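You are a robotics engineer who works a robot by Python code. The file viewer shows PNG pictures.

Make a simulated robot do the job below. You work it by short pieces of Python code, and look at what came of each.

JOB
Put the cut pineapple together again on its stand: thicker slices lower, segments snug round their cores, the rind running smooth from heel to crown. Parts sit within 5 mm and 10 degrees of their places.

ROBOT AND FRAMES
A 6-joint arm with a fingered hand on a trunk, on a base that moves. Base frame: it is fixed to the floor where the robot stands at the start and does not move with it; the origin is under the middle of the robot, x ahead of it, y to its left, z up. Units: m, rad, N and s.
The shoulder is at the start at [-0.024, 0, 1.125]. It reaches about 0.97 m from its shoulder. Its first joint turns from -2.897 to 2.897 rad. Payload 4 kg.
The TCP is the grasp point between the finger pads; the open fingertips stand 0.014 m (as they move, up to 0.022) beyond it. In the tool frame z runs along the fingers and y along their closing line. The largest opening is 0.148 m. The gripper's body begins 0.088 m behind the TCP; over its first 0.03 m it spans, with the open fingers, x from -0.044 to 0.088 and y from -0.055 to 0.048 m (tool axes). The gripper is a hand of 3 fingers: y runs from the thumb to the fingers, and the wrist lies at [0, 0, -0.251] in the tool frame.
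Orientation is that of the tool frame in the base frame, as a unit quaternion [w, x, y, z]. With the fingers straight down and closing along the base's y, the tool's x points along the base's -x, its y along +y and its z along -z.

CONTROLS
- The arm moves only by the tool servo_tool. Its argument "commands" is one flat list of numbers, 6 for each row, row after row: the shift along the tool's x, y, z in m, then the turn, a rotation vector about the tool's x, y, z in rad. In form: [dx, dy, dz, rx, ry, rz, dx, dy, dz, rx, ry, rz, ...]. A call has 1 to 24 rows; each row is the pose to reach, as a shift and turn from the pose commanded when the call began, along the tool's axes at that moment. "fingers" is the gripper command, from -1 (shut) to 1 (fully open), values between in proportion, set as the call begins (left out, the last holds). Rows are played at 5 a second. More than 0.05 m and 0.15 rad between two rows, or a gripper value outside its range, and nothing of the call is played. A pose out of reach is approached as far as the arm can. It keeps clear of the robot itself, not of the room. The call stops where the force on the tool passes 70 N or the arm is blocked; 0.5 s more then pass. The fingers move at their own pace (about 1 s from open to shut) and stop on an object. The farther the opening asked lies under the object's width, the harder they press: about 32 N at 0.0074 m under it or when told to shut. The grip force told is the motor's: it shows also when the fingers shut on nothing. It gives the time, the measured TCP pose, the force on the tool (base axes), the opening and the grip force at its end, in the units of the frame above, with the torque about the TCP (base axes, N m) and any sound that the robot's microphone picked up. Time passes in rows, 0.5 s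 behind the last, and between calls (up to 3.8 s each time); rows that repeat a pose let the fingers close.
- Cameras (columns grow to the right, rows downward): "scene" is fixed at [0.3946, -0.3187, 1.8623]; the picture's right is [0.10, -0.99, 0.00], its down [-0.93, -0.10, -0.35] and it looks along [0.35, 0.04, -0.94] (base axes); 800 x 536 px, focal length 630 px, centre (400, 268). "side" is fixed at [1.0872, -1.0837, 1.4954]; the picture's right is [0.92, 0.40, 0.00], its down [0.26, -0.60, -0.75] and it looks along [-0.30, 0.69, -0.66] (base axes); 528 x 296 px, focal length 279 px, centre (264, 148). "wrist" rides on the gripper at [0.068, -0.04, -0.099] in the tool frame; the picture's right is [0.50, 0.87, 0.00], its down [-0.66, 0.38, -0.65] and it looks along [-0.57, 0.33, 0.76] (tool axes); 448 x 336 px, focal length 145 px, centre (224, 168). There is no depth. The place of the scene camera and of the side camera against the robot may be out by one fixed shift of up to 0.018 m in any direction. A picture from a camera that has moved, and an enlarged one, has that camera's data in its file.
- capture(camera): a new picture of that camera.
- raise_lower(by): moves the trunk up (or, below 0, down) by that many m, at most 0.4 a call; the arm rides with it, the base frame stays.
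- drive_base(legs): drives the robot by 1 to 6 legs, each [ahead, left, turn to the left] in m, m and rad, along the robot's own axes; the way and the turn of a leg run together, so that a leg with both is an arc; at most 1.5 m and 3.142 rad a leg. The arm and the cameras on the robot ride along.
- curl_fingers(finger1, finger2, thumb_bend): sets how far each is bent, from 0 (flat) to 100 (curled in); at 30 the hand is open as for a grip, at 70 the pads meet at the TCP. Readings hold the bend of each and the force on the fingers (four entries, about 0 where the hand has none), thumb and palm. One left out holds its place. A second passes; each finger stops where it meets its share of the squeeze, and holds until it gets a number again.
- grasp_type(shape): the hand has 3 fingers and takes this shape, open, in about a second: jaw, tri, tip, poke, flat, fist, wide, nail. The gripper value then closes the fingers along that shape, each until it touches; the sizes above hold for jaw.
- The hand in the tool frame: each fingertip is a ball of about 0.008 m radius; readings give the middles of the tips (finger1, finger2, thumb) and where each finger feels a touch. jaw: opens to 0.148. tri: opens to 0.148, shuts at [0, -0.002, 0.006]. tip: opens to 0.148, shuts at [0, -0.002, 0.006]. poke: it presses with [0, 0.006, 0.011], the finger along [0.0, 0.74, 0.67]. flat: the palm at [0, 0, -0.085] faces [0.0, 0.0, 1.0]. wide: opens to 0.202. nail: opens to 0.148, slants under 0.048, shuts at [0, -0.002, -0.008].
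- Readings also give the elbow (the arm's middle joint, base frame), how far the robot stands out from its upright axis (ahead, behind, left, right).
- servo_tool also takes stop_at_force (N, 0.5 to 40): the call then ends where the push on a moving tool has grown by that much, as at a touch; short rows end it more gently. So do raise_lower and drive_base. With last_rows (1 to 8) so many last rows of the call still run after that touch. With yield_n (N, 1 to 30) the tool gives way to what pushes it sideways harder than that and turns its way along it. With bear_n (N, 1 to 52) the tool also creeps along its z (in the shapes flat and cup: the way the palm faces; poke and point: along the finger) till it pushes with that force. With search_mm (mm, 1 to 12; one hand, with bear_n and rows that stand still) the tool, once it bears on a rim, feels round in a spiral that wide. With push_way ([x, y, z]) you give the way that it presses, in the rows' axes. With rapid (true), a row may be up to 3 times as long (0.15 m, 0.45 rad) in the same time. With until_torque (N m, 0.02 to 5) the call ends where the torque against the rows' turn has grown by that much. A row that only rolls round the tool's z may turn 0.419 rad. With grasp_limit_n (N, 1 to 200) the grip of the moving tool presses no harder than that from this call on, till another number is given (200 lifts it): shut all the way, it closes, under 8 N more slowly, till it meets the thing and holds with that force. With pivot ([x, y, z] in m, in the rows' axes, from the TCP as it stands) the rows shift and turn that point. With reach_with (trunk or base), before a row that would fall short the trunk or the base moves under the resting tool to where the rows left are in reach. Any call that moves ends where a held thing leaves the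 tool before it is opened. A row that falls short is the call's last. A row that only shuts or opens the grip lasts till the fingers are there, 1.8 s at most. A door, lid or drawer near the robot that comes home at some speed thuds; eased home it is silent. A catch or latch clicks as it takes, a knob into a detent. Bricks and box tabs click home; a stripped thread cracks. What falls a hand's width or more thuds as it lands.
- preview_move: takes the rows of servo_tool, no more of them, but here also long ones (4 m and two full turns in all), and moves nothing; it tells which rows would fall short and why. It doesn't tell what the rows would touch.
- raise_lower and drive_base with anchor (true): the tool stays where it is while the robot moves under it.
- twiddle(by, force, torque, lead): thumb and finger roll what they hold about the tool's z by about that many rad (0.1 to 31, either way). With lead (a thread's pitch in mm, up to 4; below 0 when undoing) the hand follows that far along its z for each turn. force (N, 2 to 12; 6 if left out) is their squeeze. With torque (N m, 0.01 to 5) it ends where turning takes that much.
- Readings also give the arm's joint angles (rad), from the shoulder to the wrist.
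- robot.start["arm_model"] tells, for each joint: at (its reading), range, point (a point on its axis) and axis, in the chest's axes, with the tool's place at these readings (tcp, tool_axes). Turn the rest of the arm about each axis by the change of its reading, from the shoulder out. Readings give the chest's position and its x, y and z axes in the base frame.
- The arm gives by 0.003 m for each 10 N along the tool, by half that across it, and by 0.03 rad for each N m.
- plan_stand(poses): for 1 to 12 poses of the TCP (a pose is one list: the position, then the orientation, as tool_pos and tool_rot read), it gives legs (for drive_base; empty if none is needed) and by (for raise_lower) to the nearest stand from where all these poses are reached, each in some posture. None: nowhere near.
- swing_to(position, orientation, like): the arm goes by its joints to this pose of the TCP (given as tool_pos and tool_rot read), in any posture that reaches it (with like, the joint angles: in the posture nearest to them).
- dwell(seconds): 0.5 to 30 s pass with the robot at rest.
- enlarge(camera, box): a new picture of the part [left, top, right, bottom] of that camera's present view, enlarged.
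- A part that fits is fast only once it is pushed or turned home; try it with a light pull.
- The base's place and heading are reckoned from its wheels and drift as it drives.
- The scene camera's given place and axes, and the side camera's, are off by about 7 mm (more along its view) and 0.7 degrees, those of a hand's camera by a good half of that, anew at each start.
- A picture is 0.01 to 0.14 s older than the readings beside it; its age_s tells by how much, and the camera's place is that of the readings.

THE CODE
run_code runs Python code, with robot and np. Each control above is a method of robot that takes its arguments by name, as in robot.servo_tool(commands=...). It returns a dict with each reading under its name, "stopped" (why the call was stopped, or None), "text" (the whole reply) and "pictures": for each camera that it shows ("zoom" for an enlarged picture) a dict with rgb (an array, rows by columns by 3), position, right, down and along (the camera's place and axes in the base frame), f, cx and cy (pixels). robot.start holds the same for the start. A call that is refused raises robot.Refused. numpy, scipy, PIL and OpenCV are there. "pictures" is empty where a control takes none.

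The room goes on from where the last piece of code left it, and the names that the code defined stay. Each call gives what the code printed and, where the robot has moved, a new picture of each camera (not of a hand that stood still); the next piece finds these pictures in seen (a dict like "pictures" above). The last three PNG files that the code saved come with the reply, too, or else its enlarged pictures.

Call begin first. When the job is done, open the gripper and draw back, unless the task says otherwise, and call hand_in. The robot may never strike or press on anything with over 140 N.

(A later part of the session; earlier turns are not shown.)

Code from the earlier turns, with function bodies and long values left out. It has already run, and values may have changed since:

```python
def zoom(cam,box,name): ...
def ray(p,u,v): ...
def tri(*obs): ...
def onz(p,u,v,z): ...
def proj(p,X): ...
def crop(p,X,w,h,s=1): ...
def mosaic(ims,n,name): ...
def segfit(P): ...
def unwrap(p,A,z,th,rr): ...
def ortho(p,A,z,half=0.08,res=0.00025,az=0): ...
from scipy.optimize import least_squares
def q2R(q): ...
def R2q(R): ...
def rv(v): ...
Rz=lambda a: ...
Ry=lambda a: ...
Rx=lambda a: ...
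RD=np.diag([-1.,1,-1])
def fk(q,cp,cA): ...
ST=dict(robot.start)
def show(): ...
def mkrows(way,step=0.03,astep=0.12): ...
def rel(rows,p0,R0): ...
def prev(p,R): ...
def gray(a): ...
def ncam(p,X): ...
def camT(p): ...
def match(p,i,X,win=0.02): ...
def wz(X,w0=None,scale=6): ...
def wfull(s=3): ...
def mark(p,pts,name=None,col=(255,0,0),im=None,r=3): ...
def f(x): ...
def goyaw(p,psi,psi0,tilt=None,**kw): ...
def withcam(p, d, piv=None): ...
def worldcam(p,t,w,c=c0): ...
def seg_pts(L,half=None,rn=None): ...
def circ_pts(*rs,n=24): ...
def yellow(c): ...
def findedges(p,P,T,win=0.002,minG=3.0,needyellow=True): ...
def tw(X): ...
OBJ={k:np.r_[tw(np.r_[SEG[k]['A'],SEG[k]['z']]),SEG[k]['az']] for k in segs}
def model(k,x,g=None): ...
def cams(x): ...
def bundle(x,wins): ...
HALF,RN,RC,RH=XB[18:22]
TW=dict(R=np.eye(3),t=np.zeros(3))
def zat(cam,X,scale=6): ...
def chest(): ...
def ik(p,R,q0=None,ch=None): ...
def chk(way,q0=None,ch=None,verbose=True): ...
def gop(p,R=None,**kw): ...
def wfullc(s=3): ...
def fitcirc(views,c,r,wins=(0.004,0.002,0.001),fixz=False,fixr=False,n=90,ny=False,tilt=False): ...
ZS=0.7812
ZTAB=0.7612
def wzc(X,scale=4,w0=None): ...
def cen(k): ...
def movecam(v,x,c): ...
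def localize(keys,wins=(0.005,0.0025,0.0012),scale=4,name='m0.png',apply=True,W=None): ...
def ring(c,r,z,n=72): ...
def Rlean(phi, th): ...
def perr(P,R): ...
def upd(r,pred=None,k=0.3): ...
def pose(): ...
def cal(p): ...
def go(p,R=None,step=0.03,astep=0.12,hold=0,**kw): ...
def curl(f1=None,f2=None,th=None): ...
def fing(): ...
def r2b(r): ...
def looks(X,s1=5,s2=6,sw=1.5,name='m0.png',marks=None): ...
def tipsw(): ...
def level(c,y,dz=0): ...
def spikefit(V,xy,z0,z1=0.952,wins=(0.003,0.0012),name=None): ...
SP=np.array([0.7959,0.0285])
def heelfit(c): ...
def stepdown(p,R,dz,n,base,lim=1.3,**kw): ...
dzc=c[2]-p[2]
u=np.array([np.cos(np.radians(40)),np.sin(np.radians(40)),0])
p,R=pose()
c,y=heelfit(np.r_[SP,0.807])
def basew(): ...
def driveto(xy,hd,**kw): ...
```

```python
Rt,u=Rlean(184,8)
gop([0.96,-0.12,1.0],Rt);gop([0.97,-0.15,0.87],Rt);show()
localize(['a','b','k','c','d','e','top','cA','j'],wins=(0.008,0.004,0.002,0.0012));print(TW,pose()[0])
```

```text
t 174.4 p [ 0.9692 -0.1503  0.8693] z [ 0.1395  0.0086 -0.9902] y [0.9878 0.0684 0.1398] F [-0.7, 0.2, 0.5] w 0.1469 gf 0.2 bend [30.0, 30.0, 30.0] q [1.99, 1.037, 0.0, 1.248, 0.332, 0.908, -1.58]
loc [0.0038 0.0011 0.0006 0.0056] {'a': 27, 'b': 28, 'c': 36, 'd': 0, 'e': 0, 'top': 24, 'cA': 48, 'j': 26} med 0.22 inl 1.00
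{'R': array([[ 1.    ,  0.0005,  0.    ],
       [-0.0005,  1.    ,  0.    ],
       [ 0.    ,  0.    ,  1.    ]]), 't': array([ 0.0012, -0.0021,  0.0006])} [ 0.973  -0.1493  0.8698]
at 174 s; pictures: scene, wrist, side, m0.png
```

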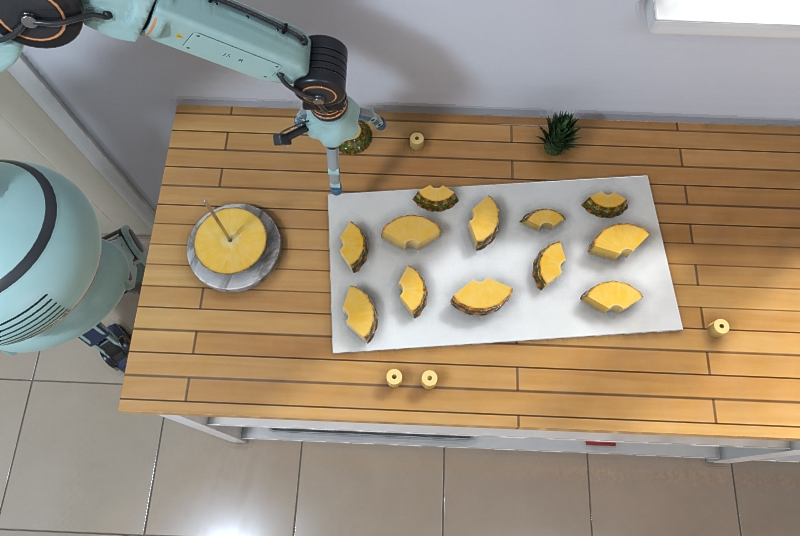

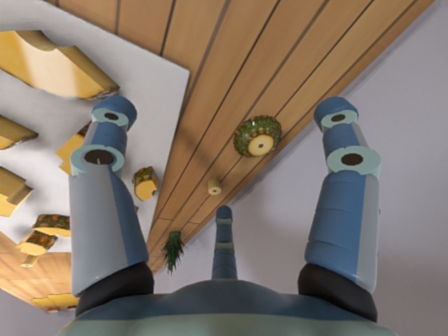

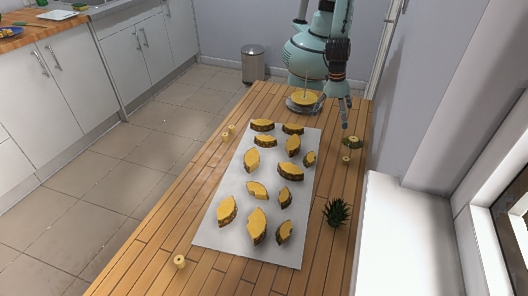

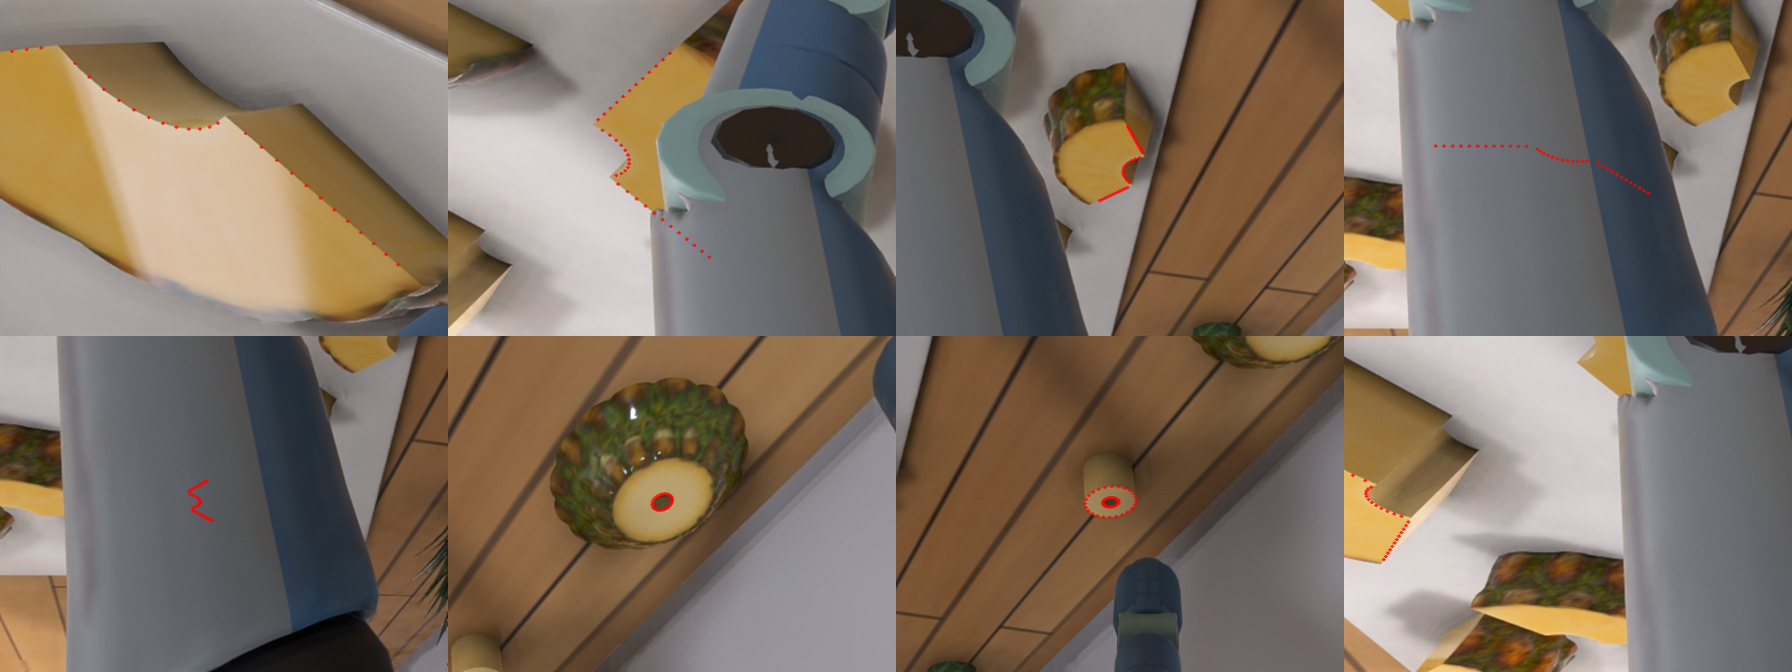

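```python
def r2v(r):return float(np.clip((2*(r-0.008))/0.148*2-1,-1,1))
def grip(v,n=4,**kw):
    r=upd(robot.servo_tool(commands=[0]*6*n,fingers=float(v),**kw),k=0.1);fing();return r
tp=OBJ['top']
Rt,u=Rlean(184,7)
Pt=np.r_[tp[:2],ZTAB+0.0155]+0.002*u-0.006*Rt[:,2]
grip(r2v(0.049))
gop(Pt+[-0.02,0,0.05],Rt,step=0.02);go(Pt+[0,0,0.025],Rt,step=0.005,stop_at_force=4)
go(Pt,Rt,step=0.003,stop_at_force=3);print(perr(Pt,Rt));fing();print(tipsw()-np.r_[tp[:2],ZTAB])
grip(-1,6,grasp_limit_n=8);print(ST['text']);print(tipsw()-np.r_[tp[:2],ZTAB])
looks(tp[:3]+[0,0,0.02],5,5,2);
```

```text
r [48.7 48.2 50.1] z [5.9 6.1 5.6] bend [48.0, 48.0, 48.0] ff [0.0, 0.1, 0.1, 0.1, 0.0, 0.0] gf 0.2 F [0.3, 0.6, -0.3] T [0.0, 0.03, 0.01] {}
(array([ 0.2, -0.3,  0.1]), array([-0.02,  0.1 ,  0.27]))
  r [48.7 48.2 50.1] z [5.9 6.1 5.6] bend [48.0, 48.0, 48.0] ff [0.1, 0.0, 0.1, 0.0, 0.0, 0.1] gf 0.1 F [-0.6, 0.3, 0.2] T [0.01, -0.01, 0.05] {}
[[ 0.0192  0.0434  0.0186]
 [ 0.0249 -0.0405  0.0184]
 [-0.0515 -0.0043  0.01  ]]
  r [32.8 30.3 30.1] z [3.8 4.5 5.1] bend [57.0, 58.0, 57.0] ff [3.4, 2.6, 0.1, 0.0, 2.4, 0.1] gf 4.8 F [-0.1, 0.3, 3.8] T [0.04, 0.01, 0.03] {'touch': [[0.0281, 0.0145, 0.0131], [-0.0242, 0.0146, 0.0137], [-0.0001, -0.0255, 0.0101]]}
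time_s: 184.1
tool_pos: [1.0561, -0.1517, 0.7851]
tool_rot: [0.041, 0.68, 0.731, 0.043]
wrist_force: [-0.1, 0.3, 3.8]
mean force: [0.09, -0.09, 1.59]
ft_torque: [0.04, 0.01, 0.03]
width: 0.0494
gripper_force: 4.8
shape: jaw
bend: [57.0, 58.0, 57.0]
finger forces: [3.4, 2.6, 0.1, 0.0, 2.4, 0.1]
fingertips: [[0.0281, 0.017, 0.0038], [-0.0261, 0.0153, 0.0045], [0.0002, -0.0301, 0.0051]]
touch: [[0.0281, 0.0145, 0.0131], [-0.0242, 0.0146, 0.0137], [-0.0001, -0.0255, 0.0101]]
joint angles: [1.845, 1.269, 0.0, 0.993, 0.311, 0.899, -1.419]
elbow: [0.927, 0.1265, 1.2127]
joints allow a turn about the tool's z of: [4.363, -1.571]
trunk travel left (down, up): [-0.274, 0.043]
robot x, y, heading: [0.7897, 0.4735, 0.692]
stands out: [0.26, 0.279, 0.358, 0.72]
chest position: [0.7471, 0.439, 1.1276]
chest axes: [[0.7638, 0.6315, -0.1335], [-0.6372, 0.7707, -0.0003], [0.1027, 0.0853, 0.991]]
[[ 0.0121  0.0274  0.0227]
 [ 0.0144 -0.0268  0.0218]
 [-0.0324 -0.0038  0.0158]]
at 184 s; pictures: scene, wrist, side, m0.png
```

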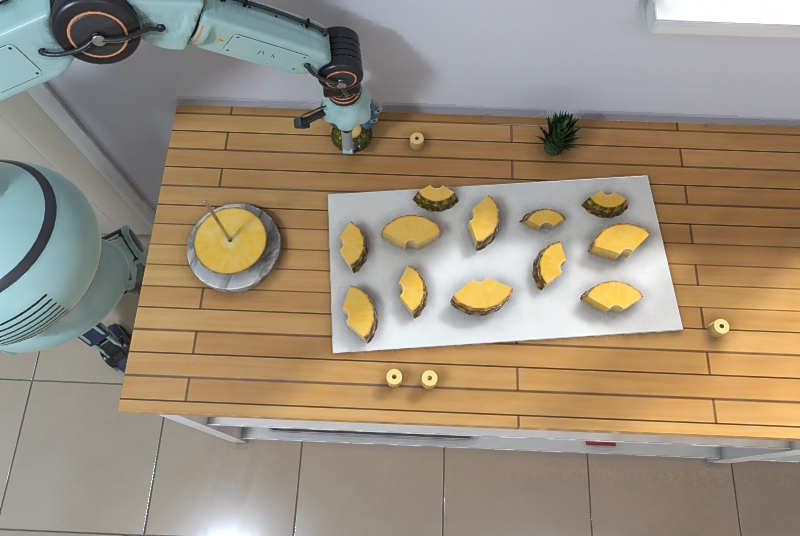

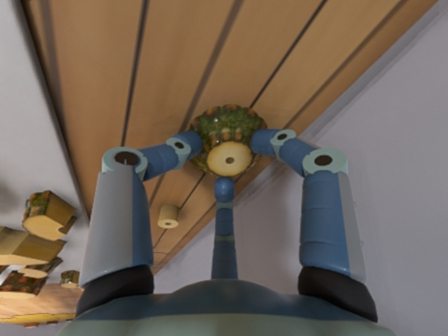

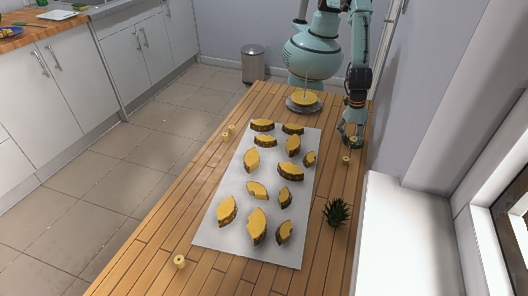

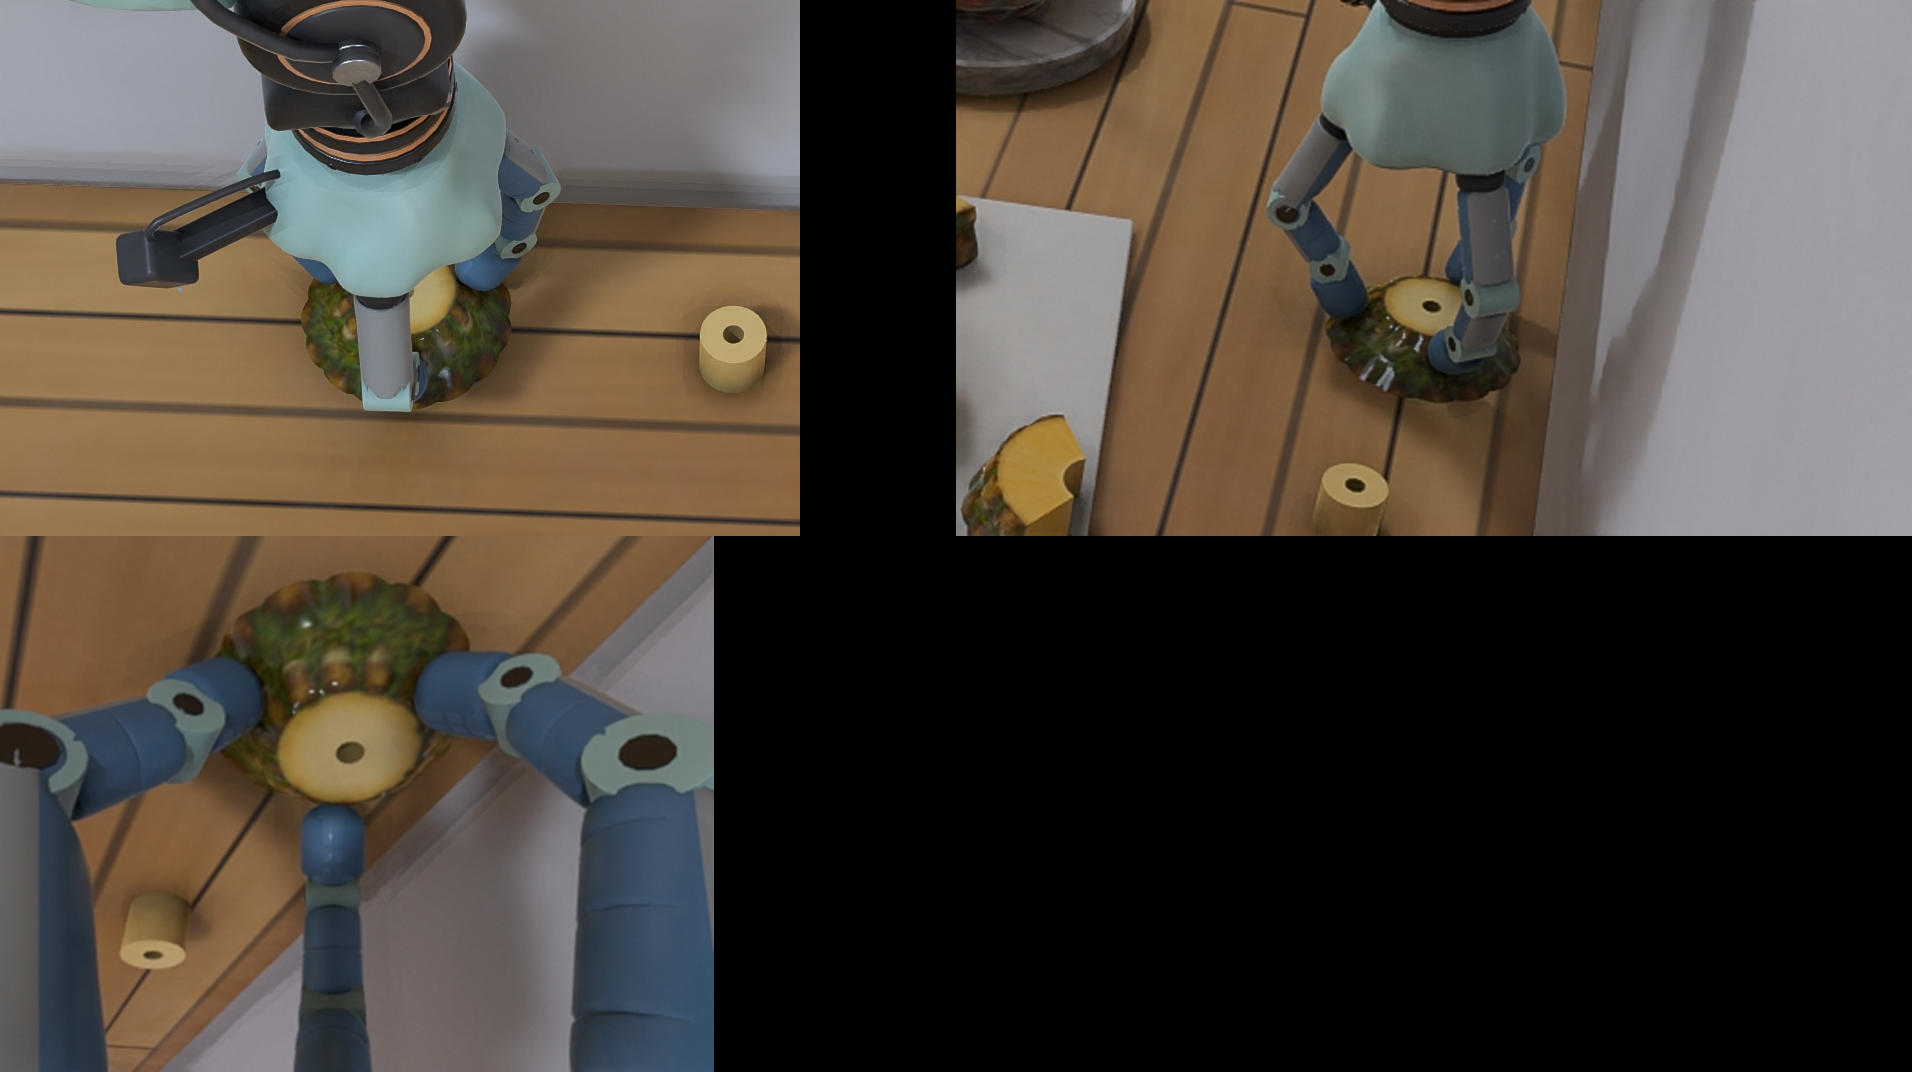

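```python
r=upd(robot.dwell(seconds=1.0),k=0);fing();print(r['mean force'],perr(Pt,Rt))
grip(r2v(0.037),3);print(perr(Pt,Rt))
def holefit(c,cams=('scene','side','wrist'),wins=(0.004,0.002,0.001),fixz=True,r=None,name=None):
    V=[(wzc(c,6) if k=='wrist' else zat(k,c,6)) for k in cams];V=[v for v in V if v is not None]
    x,n_,e_=fitcirc(V,c,r or RH,wins=wins,fixr=True,fixz=fixz,n=36,ny=True)
    print('hole',x[:3],n_,round(e_,2))
    if name:mosaic([mark(v,ring(x,x[3],x[2],36),r=0.7) for v in V],3,name)
    return x[:3]
go(Pt+[-0.025,0.015,0],Rt,step=0.004,stop_at_force=6);fing()
if not ST['stopped']:
    go(Pt+[-0.06,0.065,0],Rt,step=0.005,stop_at_force=6);fing()
c=holefit(tp[:3]+pose()[0]-Pt+[0.001,-0.001,0],('side','wrist'),name='m1.png')
```

```text
r [32.8 30.3 30.1] z [3.8 4.5 5.1] bend [57.0, 58.0, 57.0] ff [3.5, 2.6, 0.0, 0.1, 2.4, 0.1] gf 5.1 F [0.3, 0.7, 2.7] T [0.06, -0.05, 0.03] {'touch': [[0.0278, 0.0137, 0.013], [-0.0237, 0.0151, 0.0124], [0.001, -0.0258, 0.0097]]}
[0.22, 0.26, 4.04] (array([-0.4, -1.7,  3. ]), array([-0.1 ,  0.18,  0.11]))
  r [36.3 34.5 34.2] z [6.5 5.5 4.5] bend [55.0, 56.0, 55.0] ff [0.1, 0.0, 0.0, 0.0, 0.3, 0.0] gf 0.0 F [-0.4, -0.1, 0.3] T [0.05, 0.02, 0.02] {}
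(array([-0.4, -1.6,  2.8]), array([0.06, 0.19, 0.12]))
  r [36.8 35.2 34.2] z [6.3 5.3 4.5] bend [55.0, 56.0, 55.0] ff [1.5, 2.0, 0.0, 0.0, 0.1, 0.1] gf 0.1 F [0.3, -0.3, 3.4] T [0.02, -0.05, 0.04] {'touch': [[0.0273, 0.0159, 0.01], [-0.0263, 0.0175, 0.0117], None]}
  r [36.3 34.4 35.1] z [5.1 4.9 5. ] bend [55.0, 56.0, 55.0] ff [0.4, 1.7, 0.0, 0.0, 0.4, 0.0] gf 0.0 F [0.8, -0.5, 2.1] T [-0.04, -0.01, -0.02] {'touch': [[0.0266, 0.0149, 0.0092], [-0.0263, 0.0167, 0.0113], [0.0001, -0.03, 0.0107]]}
hole [ 1.004  -0.0884  0.7806] [36, 36] 0.19
at 192 s; pictures: scene, wrist, side, m1.png
```

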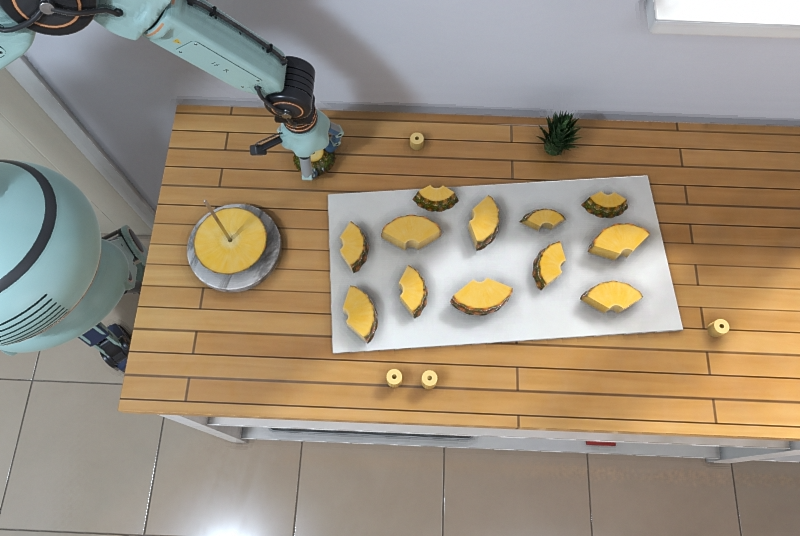

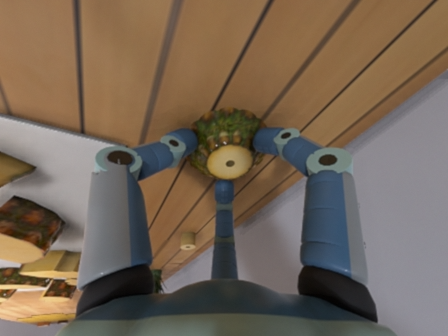

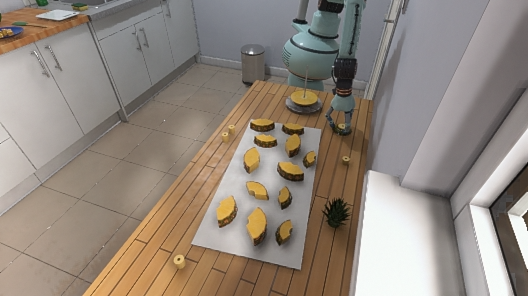

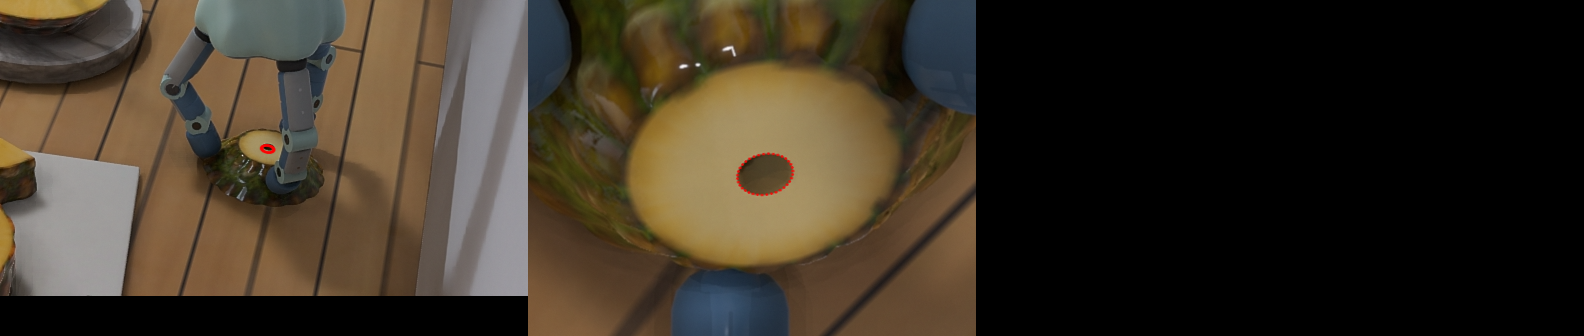

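```python
grip(r2v(0.042),3)
Rv,_=Rlean(190,0)
ZD=ZTAB+0.0145+0.006
go(np.r_[c[:2],ZD+0.003],Rv,step=0.003,astep=0.03);go(np.r_[c[:2],ZD],Rv,step=0.003);grip(r2v(0.037),3)
nb=np.array([-0.173,0.985]);db=np.array([-0.985,-0.173]);mid=SP-0.1300*nb
go(np.r_[mid-0.10*db,ZD],Rv,step=0.005,stop_at_force=6);fing()
c=holefit(np.r_[pose()[0][:2],0.7808],('side','wrist'));print('lane offset',(c[:2]-mid)@nb,(pose()[0][:2]-mid)@nb)
v=zat('scene',np.r_[mid,0.77],3.5)
mark(v,[np.r_[mid+t*db+s*0.041*nb,ZTAB] for t in np.linspace(-0.1,0.15,40) for s in(-1,1)],'m1.png',r=1);
```

```text
r [42.1 41.1 41.8] z [5.6 6.5 5.8] bend [51.0, 52.0, 52.0] ff [0.1, 0.1, 0.1, 0.0, 0.1, 0.1] gf 0.2 F [-0.5, -0.3, 0.4] T [0.01, 0.02, -0.03] {}
  r [36.8 37.1 37.2] z [6.2 5.9 6.1] bend [54.0, 55.0, 55.0] ff [0.4, 0.0, 0.0, 0.1, 0.2, 0.1] gf 0.0 F [-0.4, 0.3, 0.3] T [-0.01, 0.01, -0.01] {'touch': [[0.0283, 0.0164, 0.011], None, None]}
  r [37.2 37.1 37.2] z [6.  5.9 6.1] bend [54.0, 54.0, 55.0] ff [0.5, 0.6, 0.0, 0.0, 0.0, 0.0] gf 0.0 F [-0.1, 0.1, 0.3] T [-0.01, 0.02, 0.01] {'touch': [[0.0281, 0.015, 0.0109], [-0.028, 0.0159, 0.0105], None]}
hole [ 0.9207 -0.0832  0.7808] [36, 36] 0.14
lane offset -0.0016068488273810785 -0.0005540253279574837
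at 200 s; pictures: scene, wrist, side, m1.png
```

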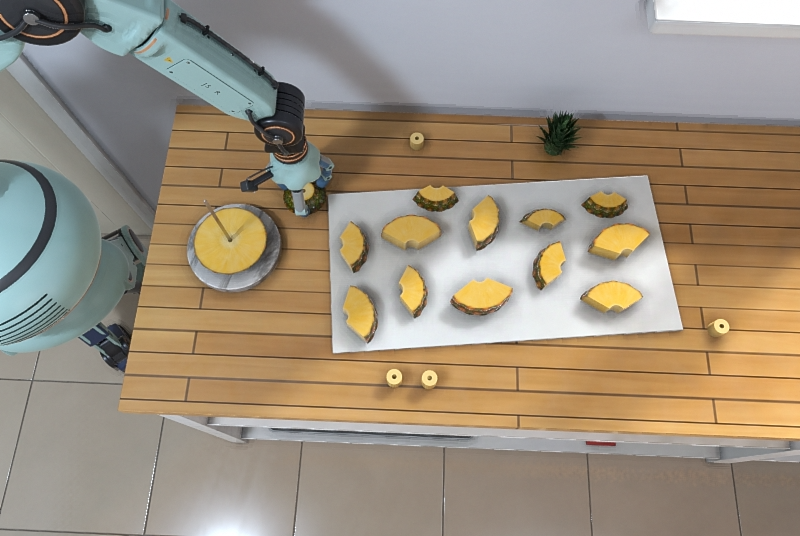

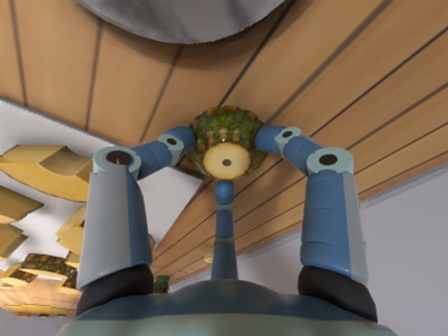

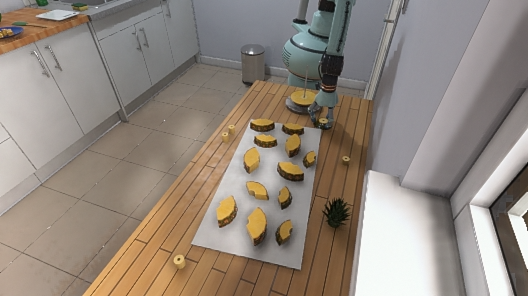

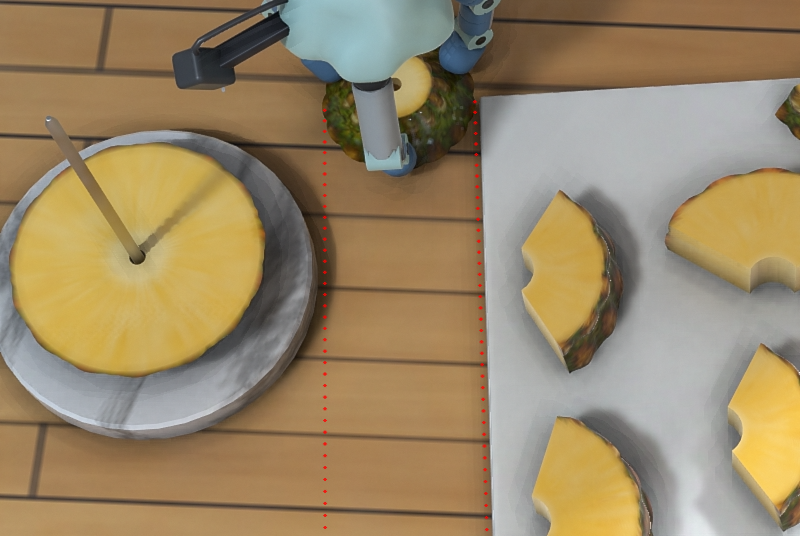

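```python
assert chk([(np.r_[mid+0.13*db,ZD],Rv),(np.r_[0.60,-0.04,ZD],Rv)])
for t in (-0.05,0.0,0.05,0.13):
    go(np.r_[mid+t*db+0.001*nb,ZD],Rv,step=0.005,stop_at_force=4);fing()
    if ST['stopped']:break
else:
    go(np.r_[0.60,-0.04,ZD],Rv,step=0.005,stop_at_force=4);fing()
    c=holefit(np.r_[pose()[0][:2],0.7808],('side','wrist'));OBJ['top'][:3]=c
    grip(r2v(0.045),2);go(pose()[0]+[0,0,0.08],Rv)
```

```text
chk True err 0.0000 marg 0.28 q [ 2.5781  1.0469  0.      1.7035  0.1468  0.5093 -2.1948]
  r [37.1 37.4 37.2] z [4.9 6.6 6.1] bend [55.0, 54.0, 55.0] ff [1.3, 1.2, 0.0, 0.1, 0.0, 0.1] gf 0.0 F [1.0, -0.2, 1.8] T [-0.02, -0.07, -0.03] {'touch': [[0.0289, 0.0162, 0.011], [-0.0289, 0.0156, 0.0115], None]}
  r [36.8 37.4 37.2] z [6.3 6.  6.1] bend [54.0, 55.0, 55.0] ff [0.9, 0.4, 0.0, 0.0, 0.0, 0.0] gf 0.0 F [-0.1, -1.3, 1.1] T [-0.01, -0.06, 0.0] {'touch': [[0.0278, 0.0156, 0.012], [-0.0269, 0.0156, 0.0109], None]}
  r [36.8 37.5 37.2] z [6.3 6.  6.1] bend [54.0, 54.0, 55.0] ff [0.8, 0.5, 0.2, 0.0, 0.1, 0.0] gf 0.1 F [-0.2, -0.7, 0.6] T [-0.01, -0.02, 0.02] {'touch': [[0.0281, 0.0164, 0.0118], [-0.0281, 0.0162, 0.0111], None]}
  r [36.8 36.3 37.2] z [6.3 6.  6.1] bend [54.0, 54.0, 55.0] ff [0.8, 0.8, 0.1, 0.0, 0.0, 0.1] gf 0.1 F [0.1, 0.4, 1.6] T [0.01, -0.05, -0.02] {'touch': [[0.0283, 0.0163, 0.0113], [-0.0278, 0.0156, 0.0106], None]}
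  r [36.8 37.2 37.1] z [4.6 5.3 4.7] bend [55.0, 54.0, 54.0] ff [0.0, 0.4, 0.1, 0.1, 0.0, 0.0] gf 0.0 F [0.0, 0.1, -0.3] T [-0.02, 0.02, 0.01] {'touch': [None, [-0.0277, 0.0154, 0.0113], None]}
hole [ 0.6013 -0.0407  0.7808] [36, 36] 0.12
  r [44.4 44.6 44.3] z [6.2 6.6 5.3] bend [50.0, 50.0, 50.0] ff [0.1, 0.0, 0.0, 0.0, 0.0, 0.0] gf 0.0 F [-0.3, 0.6, 0.0] T [0.01, -0.01, 0.01] {}
at 219 s; pictures: scene, wrist, side, 538_zoom.png, 540_zoom.png
```

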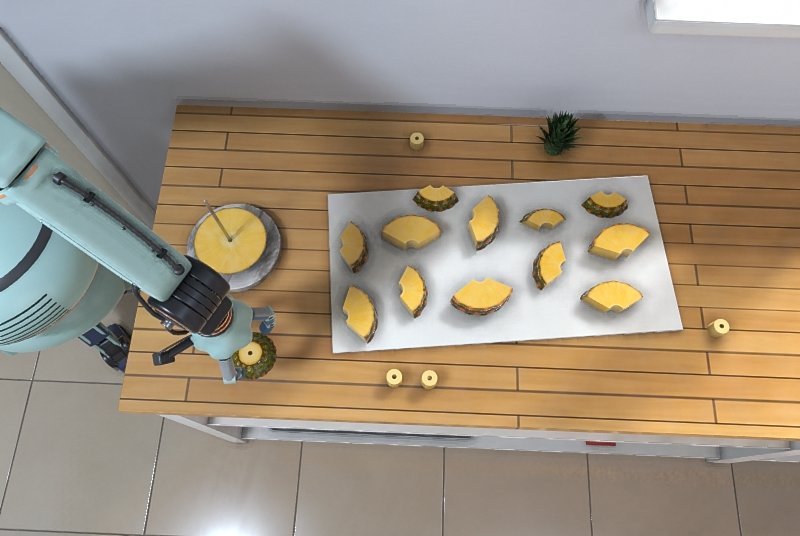

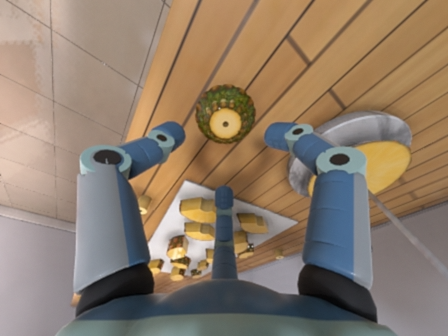

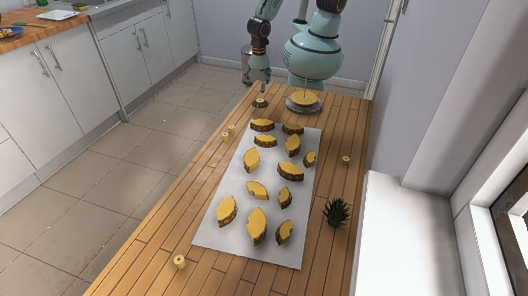

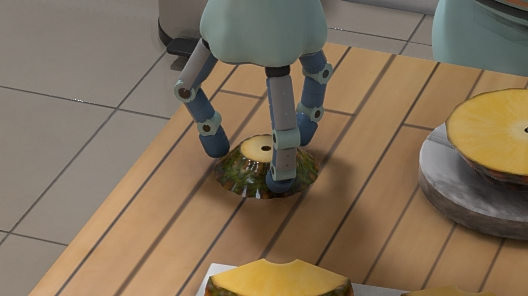

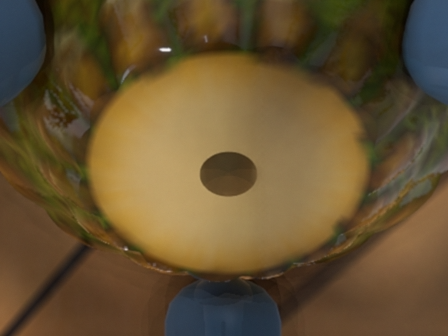

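```python
gop([0.62,-0.08,1.06],Rv,step=0.04);gop([0.93,-0.10,1.06],Rlean(125,10)[0],step=0.04)
r=driveto([0.79,0.457],40)
ca=OBJ['cA']
for th in (11,12,13,14,15,16,17):
    Ra,u=Rlean(120,th);Pa=np.r_[ca[:2],ZTAB+0.015]-0.006*Ra[:,2]
    print(th,ik(Pa,Ra),ik(Pa+[0,0,0.025],Ra)[1])
```

```text
base (array([0.7903, 0.4542]), np.float64(0.6884903452773135)) tool [ 0.9282 -0.1133  1.0594]
11 (array([ 1.8764,  1.5011,  0.    ,  0.5052,  0.1768,  0.9777, -0.2107]), np.float64(0.011423737014257739)) 0.009104272399935985
12 (array([ 1.8773,  1.5166,  0.    ,  0.4749,  0.1794,  0.9859, -0.211 ]), np.float64(0.007846219312166657)) 0.058328780457854494
13 (array([ 1.878 ,  1.6227,  0.    ,  0.2581,  0.1754,  1.0798, -0.1938]), np.float64(0.009156730312818127)) 0.0006721737093494831
14 (array([ 1.8787,  1.6083,  0.    ,  0.293 ,  0.1831,  1.0429, -0.2016]), np.float64(5.7704789831800266e-05)) 6.433292668482754e-05
15 (array([ 1.8794,  1.5409,  0.    ,  0.4386,  0.1972,  0.9492, -0.2223]), np.float64(4.7422733455148695e-05)) 8.735454470247238e-06
16 (array([ 1.88  ,  1.5038,  0.    ,  0.5213,  0.2094,  0.8877, -0.2377]), np.float64(8.108348302005131e-06)) 0.0001914121586925037
17 (array([ 1.8807,  1.4753,  0.    ,  0.5863,  0.2219,  0.8352, -0.2524]), np.float64(1.7351893683107587e-06)) 7.662637211108939e-05
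at 224 s; pictures: scene, wrist, side
```

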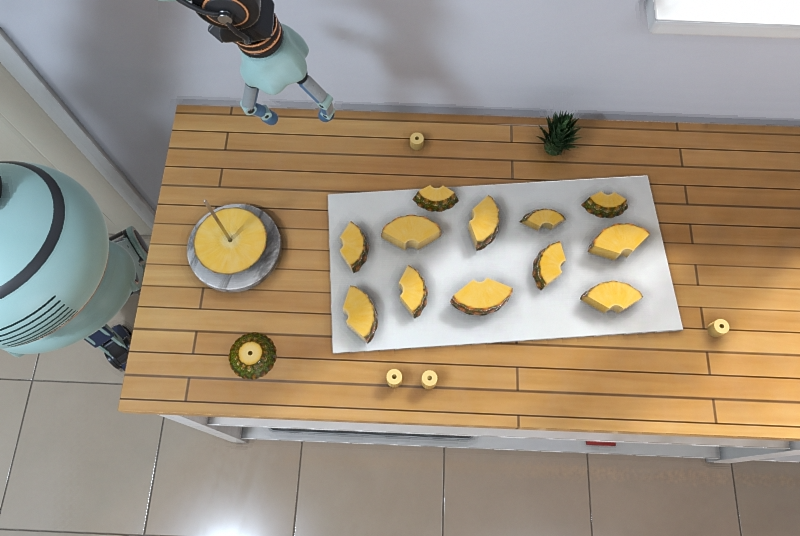

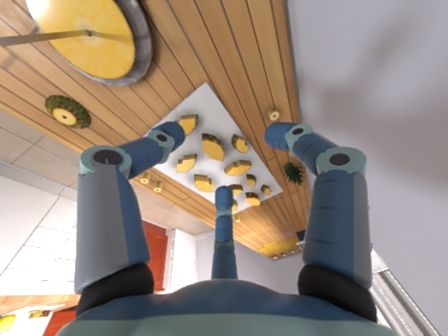

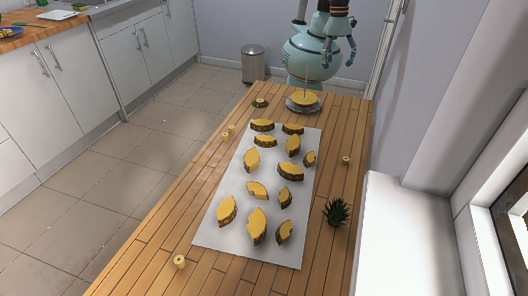

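```python
Ra,u=Rlean(120,15);Pa=np.r_[ca[:2],ZTAB+0.0155]-0.006*Ra[:,2]
grip(r2v(0.027),2)
gop(Pa+[-0.03,0.03,0.12],Ra);gop(Pa+[0,0,0.04],Ra,step=0.015,stop_at_force=5);show()
localize(['cA','c','d','b','e'],wins=(0.006,0.003,0.0012))
go(Pa+[0,0,0.025],Ra,step=0.005);c=holefit(ca[:3],('wrist',));print(c-ca[:3])
Pa=Pa+c-ca[:3]
go(Pa,Ra,step=0.003,stop_at_force=3);print(perr(Pa,Ra));fing();print(tipsw()-np.r_[c[:2],ZTAB])
looks(ca[:3]+[0,0,0.02],5,5,2,'m1.png');
```

```text
r [23.  24.  25.7] z [4.2 4.3 5.2] bend [62.0, 62.0, 60.0] ff [0.0, 0.0, 0.0, 0.0, 0.0, 0.0] gf 0.2 F [0.2, 0.8, 0.1] T [-0.02, -0.01, -0.02] {}
t 231.9 p [ 1.0536 -0.2808  0.8233] z [ 0.1296 -0.2299 -0.9645] y [ 0.4848 -0.8339  0.2639] F [0.1, 0.4, 0.7] w 0.0389 gf 0.1 bend [60.0, 60.0, 59.0] q [1.887, 1.422, 0.0, 0.571, 0.199, 0.93, -0.236]
loc [-0.0006  0.0016  0.0003 -0.0015] {'cA': 48, 'c': 36, 'd': 36, 'b': 20, 'e': 15} med 0.14 inl 0.97
hole [ 1.0541 -0.2818  0.7834] [36] 0.09
[-0.0022  0.0012  0.    ]
(array([-0.4, -0.2, -0.5]), array([0.07, 0.16, 0.27]))
  r [27.  28.2 27. ] z [4.5 6.4 6.2] bend [60.0, 60.0, 59.0] ff [0.0, 0.0, 0.0, 0.1, 0.2, 0.0] gf 0.1 F [0.0, -0.5, -0.5] T [0.0, 0.01, -0.02] {}
[[ 0.0261  0.001   0.0197]
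 [-0.0143 -0.0245  0.0183]
 [-0.0136  0.0223  0.0078]]
at 236 s; pictures: scene, wrist, side, m0.png, m1.png
```

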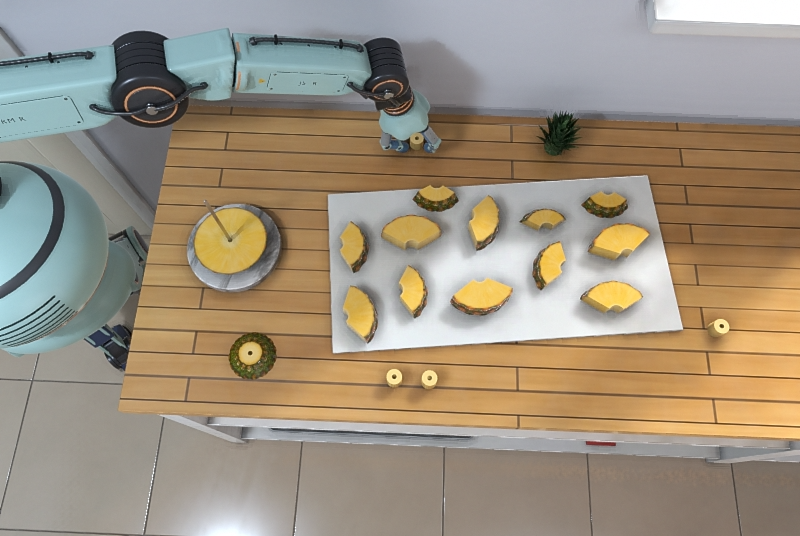

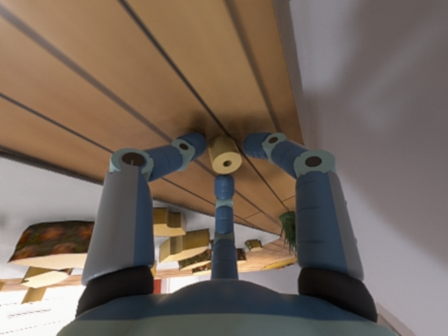

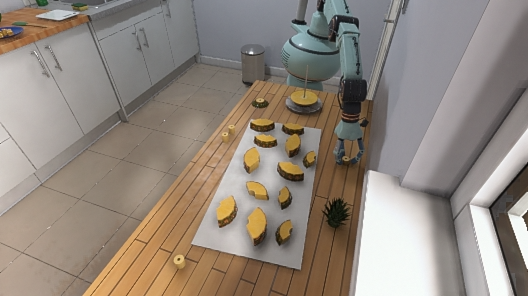

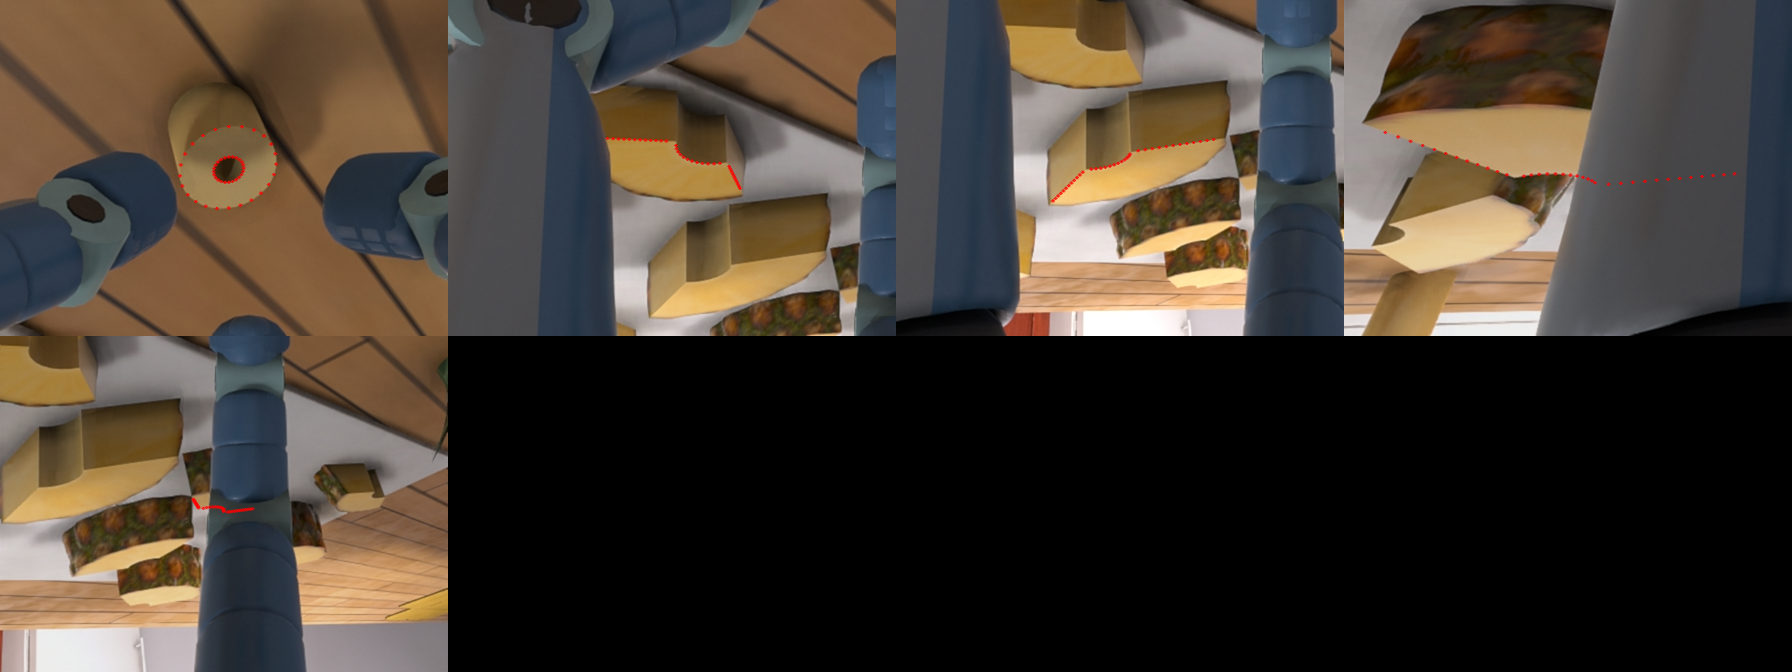

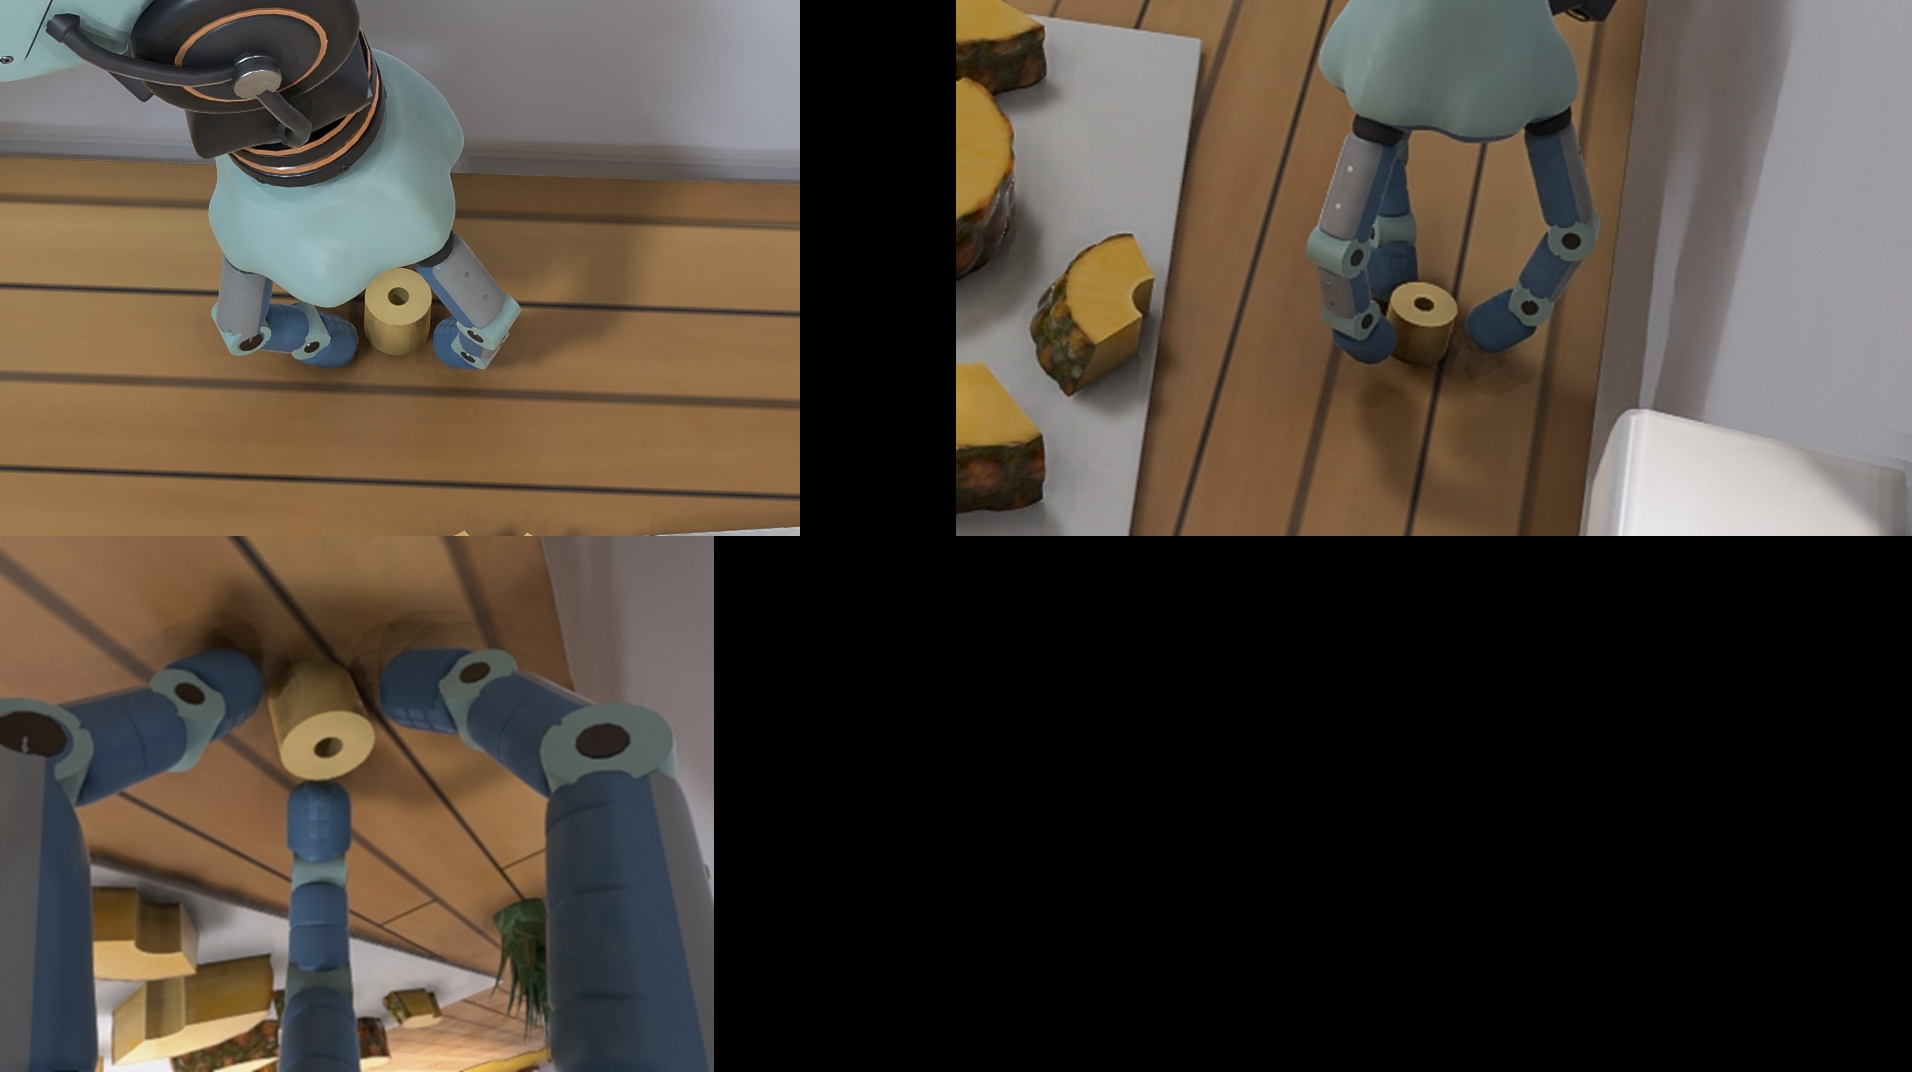

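```python
def corefit(c,cams=('scene','side','wrist'),name=None,wins=(0.003,0.0015,0.0008),tilt=True,w0=(0,0)):
    V=[(wzc(c,5) if k=='wrist' else zat(k,c,6)) for k in cams];V=[v for v in V if v is not None]
    x=np.r_[c,w0];x0=x.copy()
    def M(x):
        P,T=circ_pts(RC,RH,n=40);Q=rv([x[3],x[4],0]);return P@Q.T+x[:3],T@Q.T
    for win in wins:
        E=[findedges(v,*M(x),win=win) for v in V]
        f=lambda x:np.concatenate([((proj(v,M(x)[0][i])-uv)*nn).sum(1) for v,(i,uv,nn) in zip(V,E)]+[(x-x0)*[10,10,30,1 if tilt else 1e3,1 if tilt else 1e3]])
        s=least_squares(f,x,loss='cauchy',f_scale=0.6,x_scale=[1e-3]*3+[3e-2]*2);x=s.x
    print('core',x[:3],'tilt',np.round(np.degrees(x[3:]),1),[len(e[0]) for e in E],'med %.2f'%np.median(abs(s.fun)))
    if name:mosaic([mark(v,M(x)[0],r=0.6) for v in V],3,name)
    return x
grip(r2v(0.023),5,grasp_limit_n=5)
go(pose()[0]-[0,0,0.0008],Ra,step=0.002)
grip(r2v(0.017),6,grasp_limit_n=5)
x=corefit(c)
go(pose()[0]+[-0.001,0.002,0.006],Ra,step=0.002,hold=2);fing()
x=corefit(x[:3]+[-0.001,0.002,0.006],name='m1.png',w0=x[3:])
```

```text
r [19.4 19.9 21.6] z [5.5 6.2 4.6] bend [64.0, 64.0, 61.0] ff [0.0, 0.1, 0.0, 0.1, 0.1, 0.0] gf 3.7 F [-0.2, 1.2, -0.1] T [-0.01, 0.03, 0.01] {}
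  r [18.5 19.2 20.7] z [3.8 5.1 4.8] bend [65.0, 65.0, 63.0] ff [2.6, 2.9, 0.0, 0.0, 3.0, 0.0] gf 4.8 F [-0.8, 0.0, 0.3] T [0.01, 0.04, -0.01] {'touch': [[0.0108, 0.0055, 0.0045], [-0.0115, 0.0052, 0.0049], [-0.0005, -0.0133, 0.0054]]}
core [ 1.0546 -0.2824  0.7838] tilt [-3.6 -1.3] [68, 60, 10] med 0.17
  r [18.5 19.2 20.7] z [3.8 5.1 4.8] bend [65.0, 65.0, 63.0] ff [2.5, 2.8, 0.1, 0.1, 2.5, 0.1] gf 4.7 F [0.5, 0.0, 0.8] T [-0.04, 0.01, 0.02] {'touch': [[0.0115, 0.0064, 0.0039], [-0.0112, 0.0059, 0.0042], [-0.0013, -0.0139, 0.0064]]}
core [ 1.0543 -0.28    0.7892] tilt [-4.  -1.4] [67, 62, 28] med 0.23
at 241 s; pictures: scene, wrist, side
```

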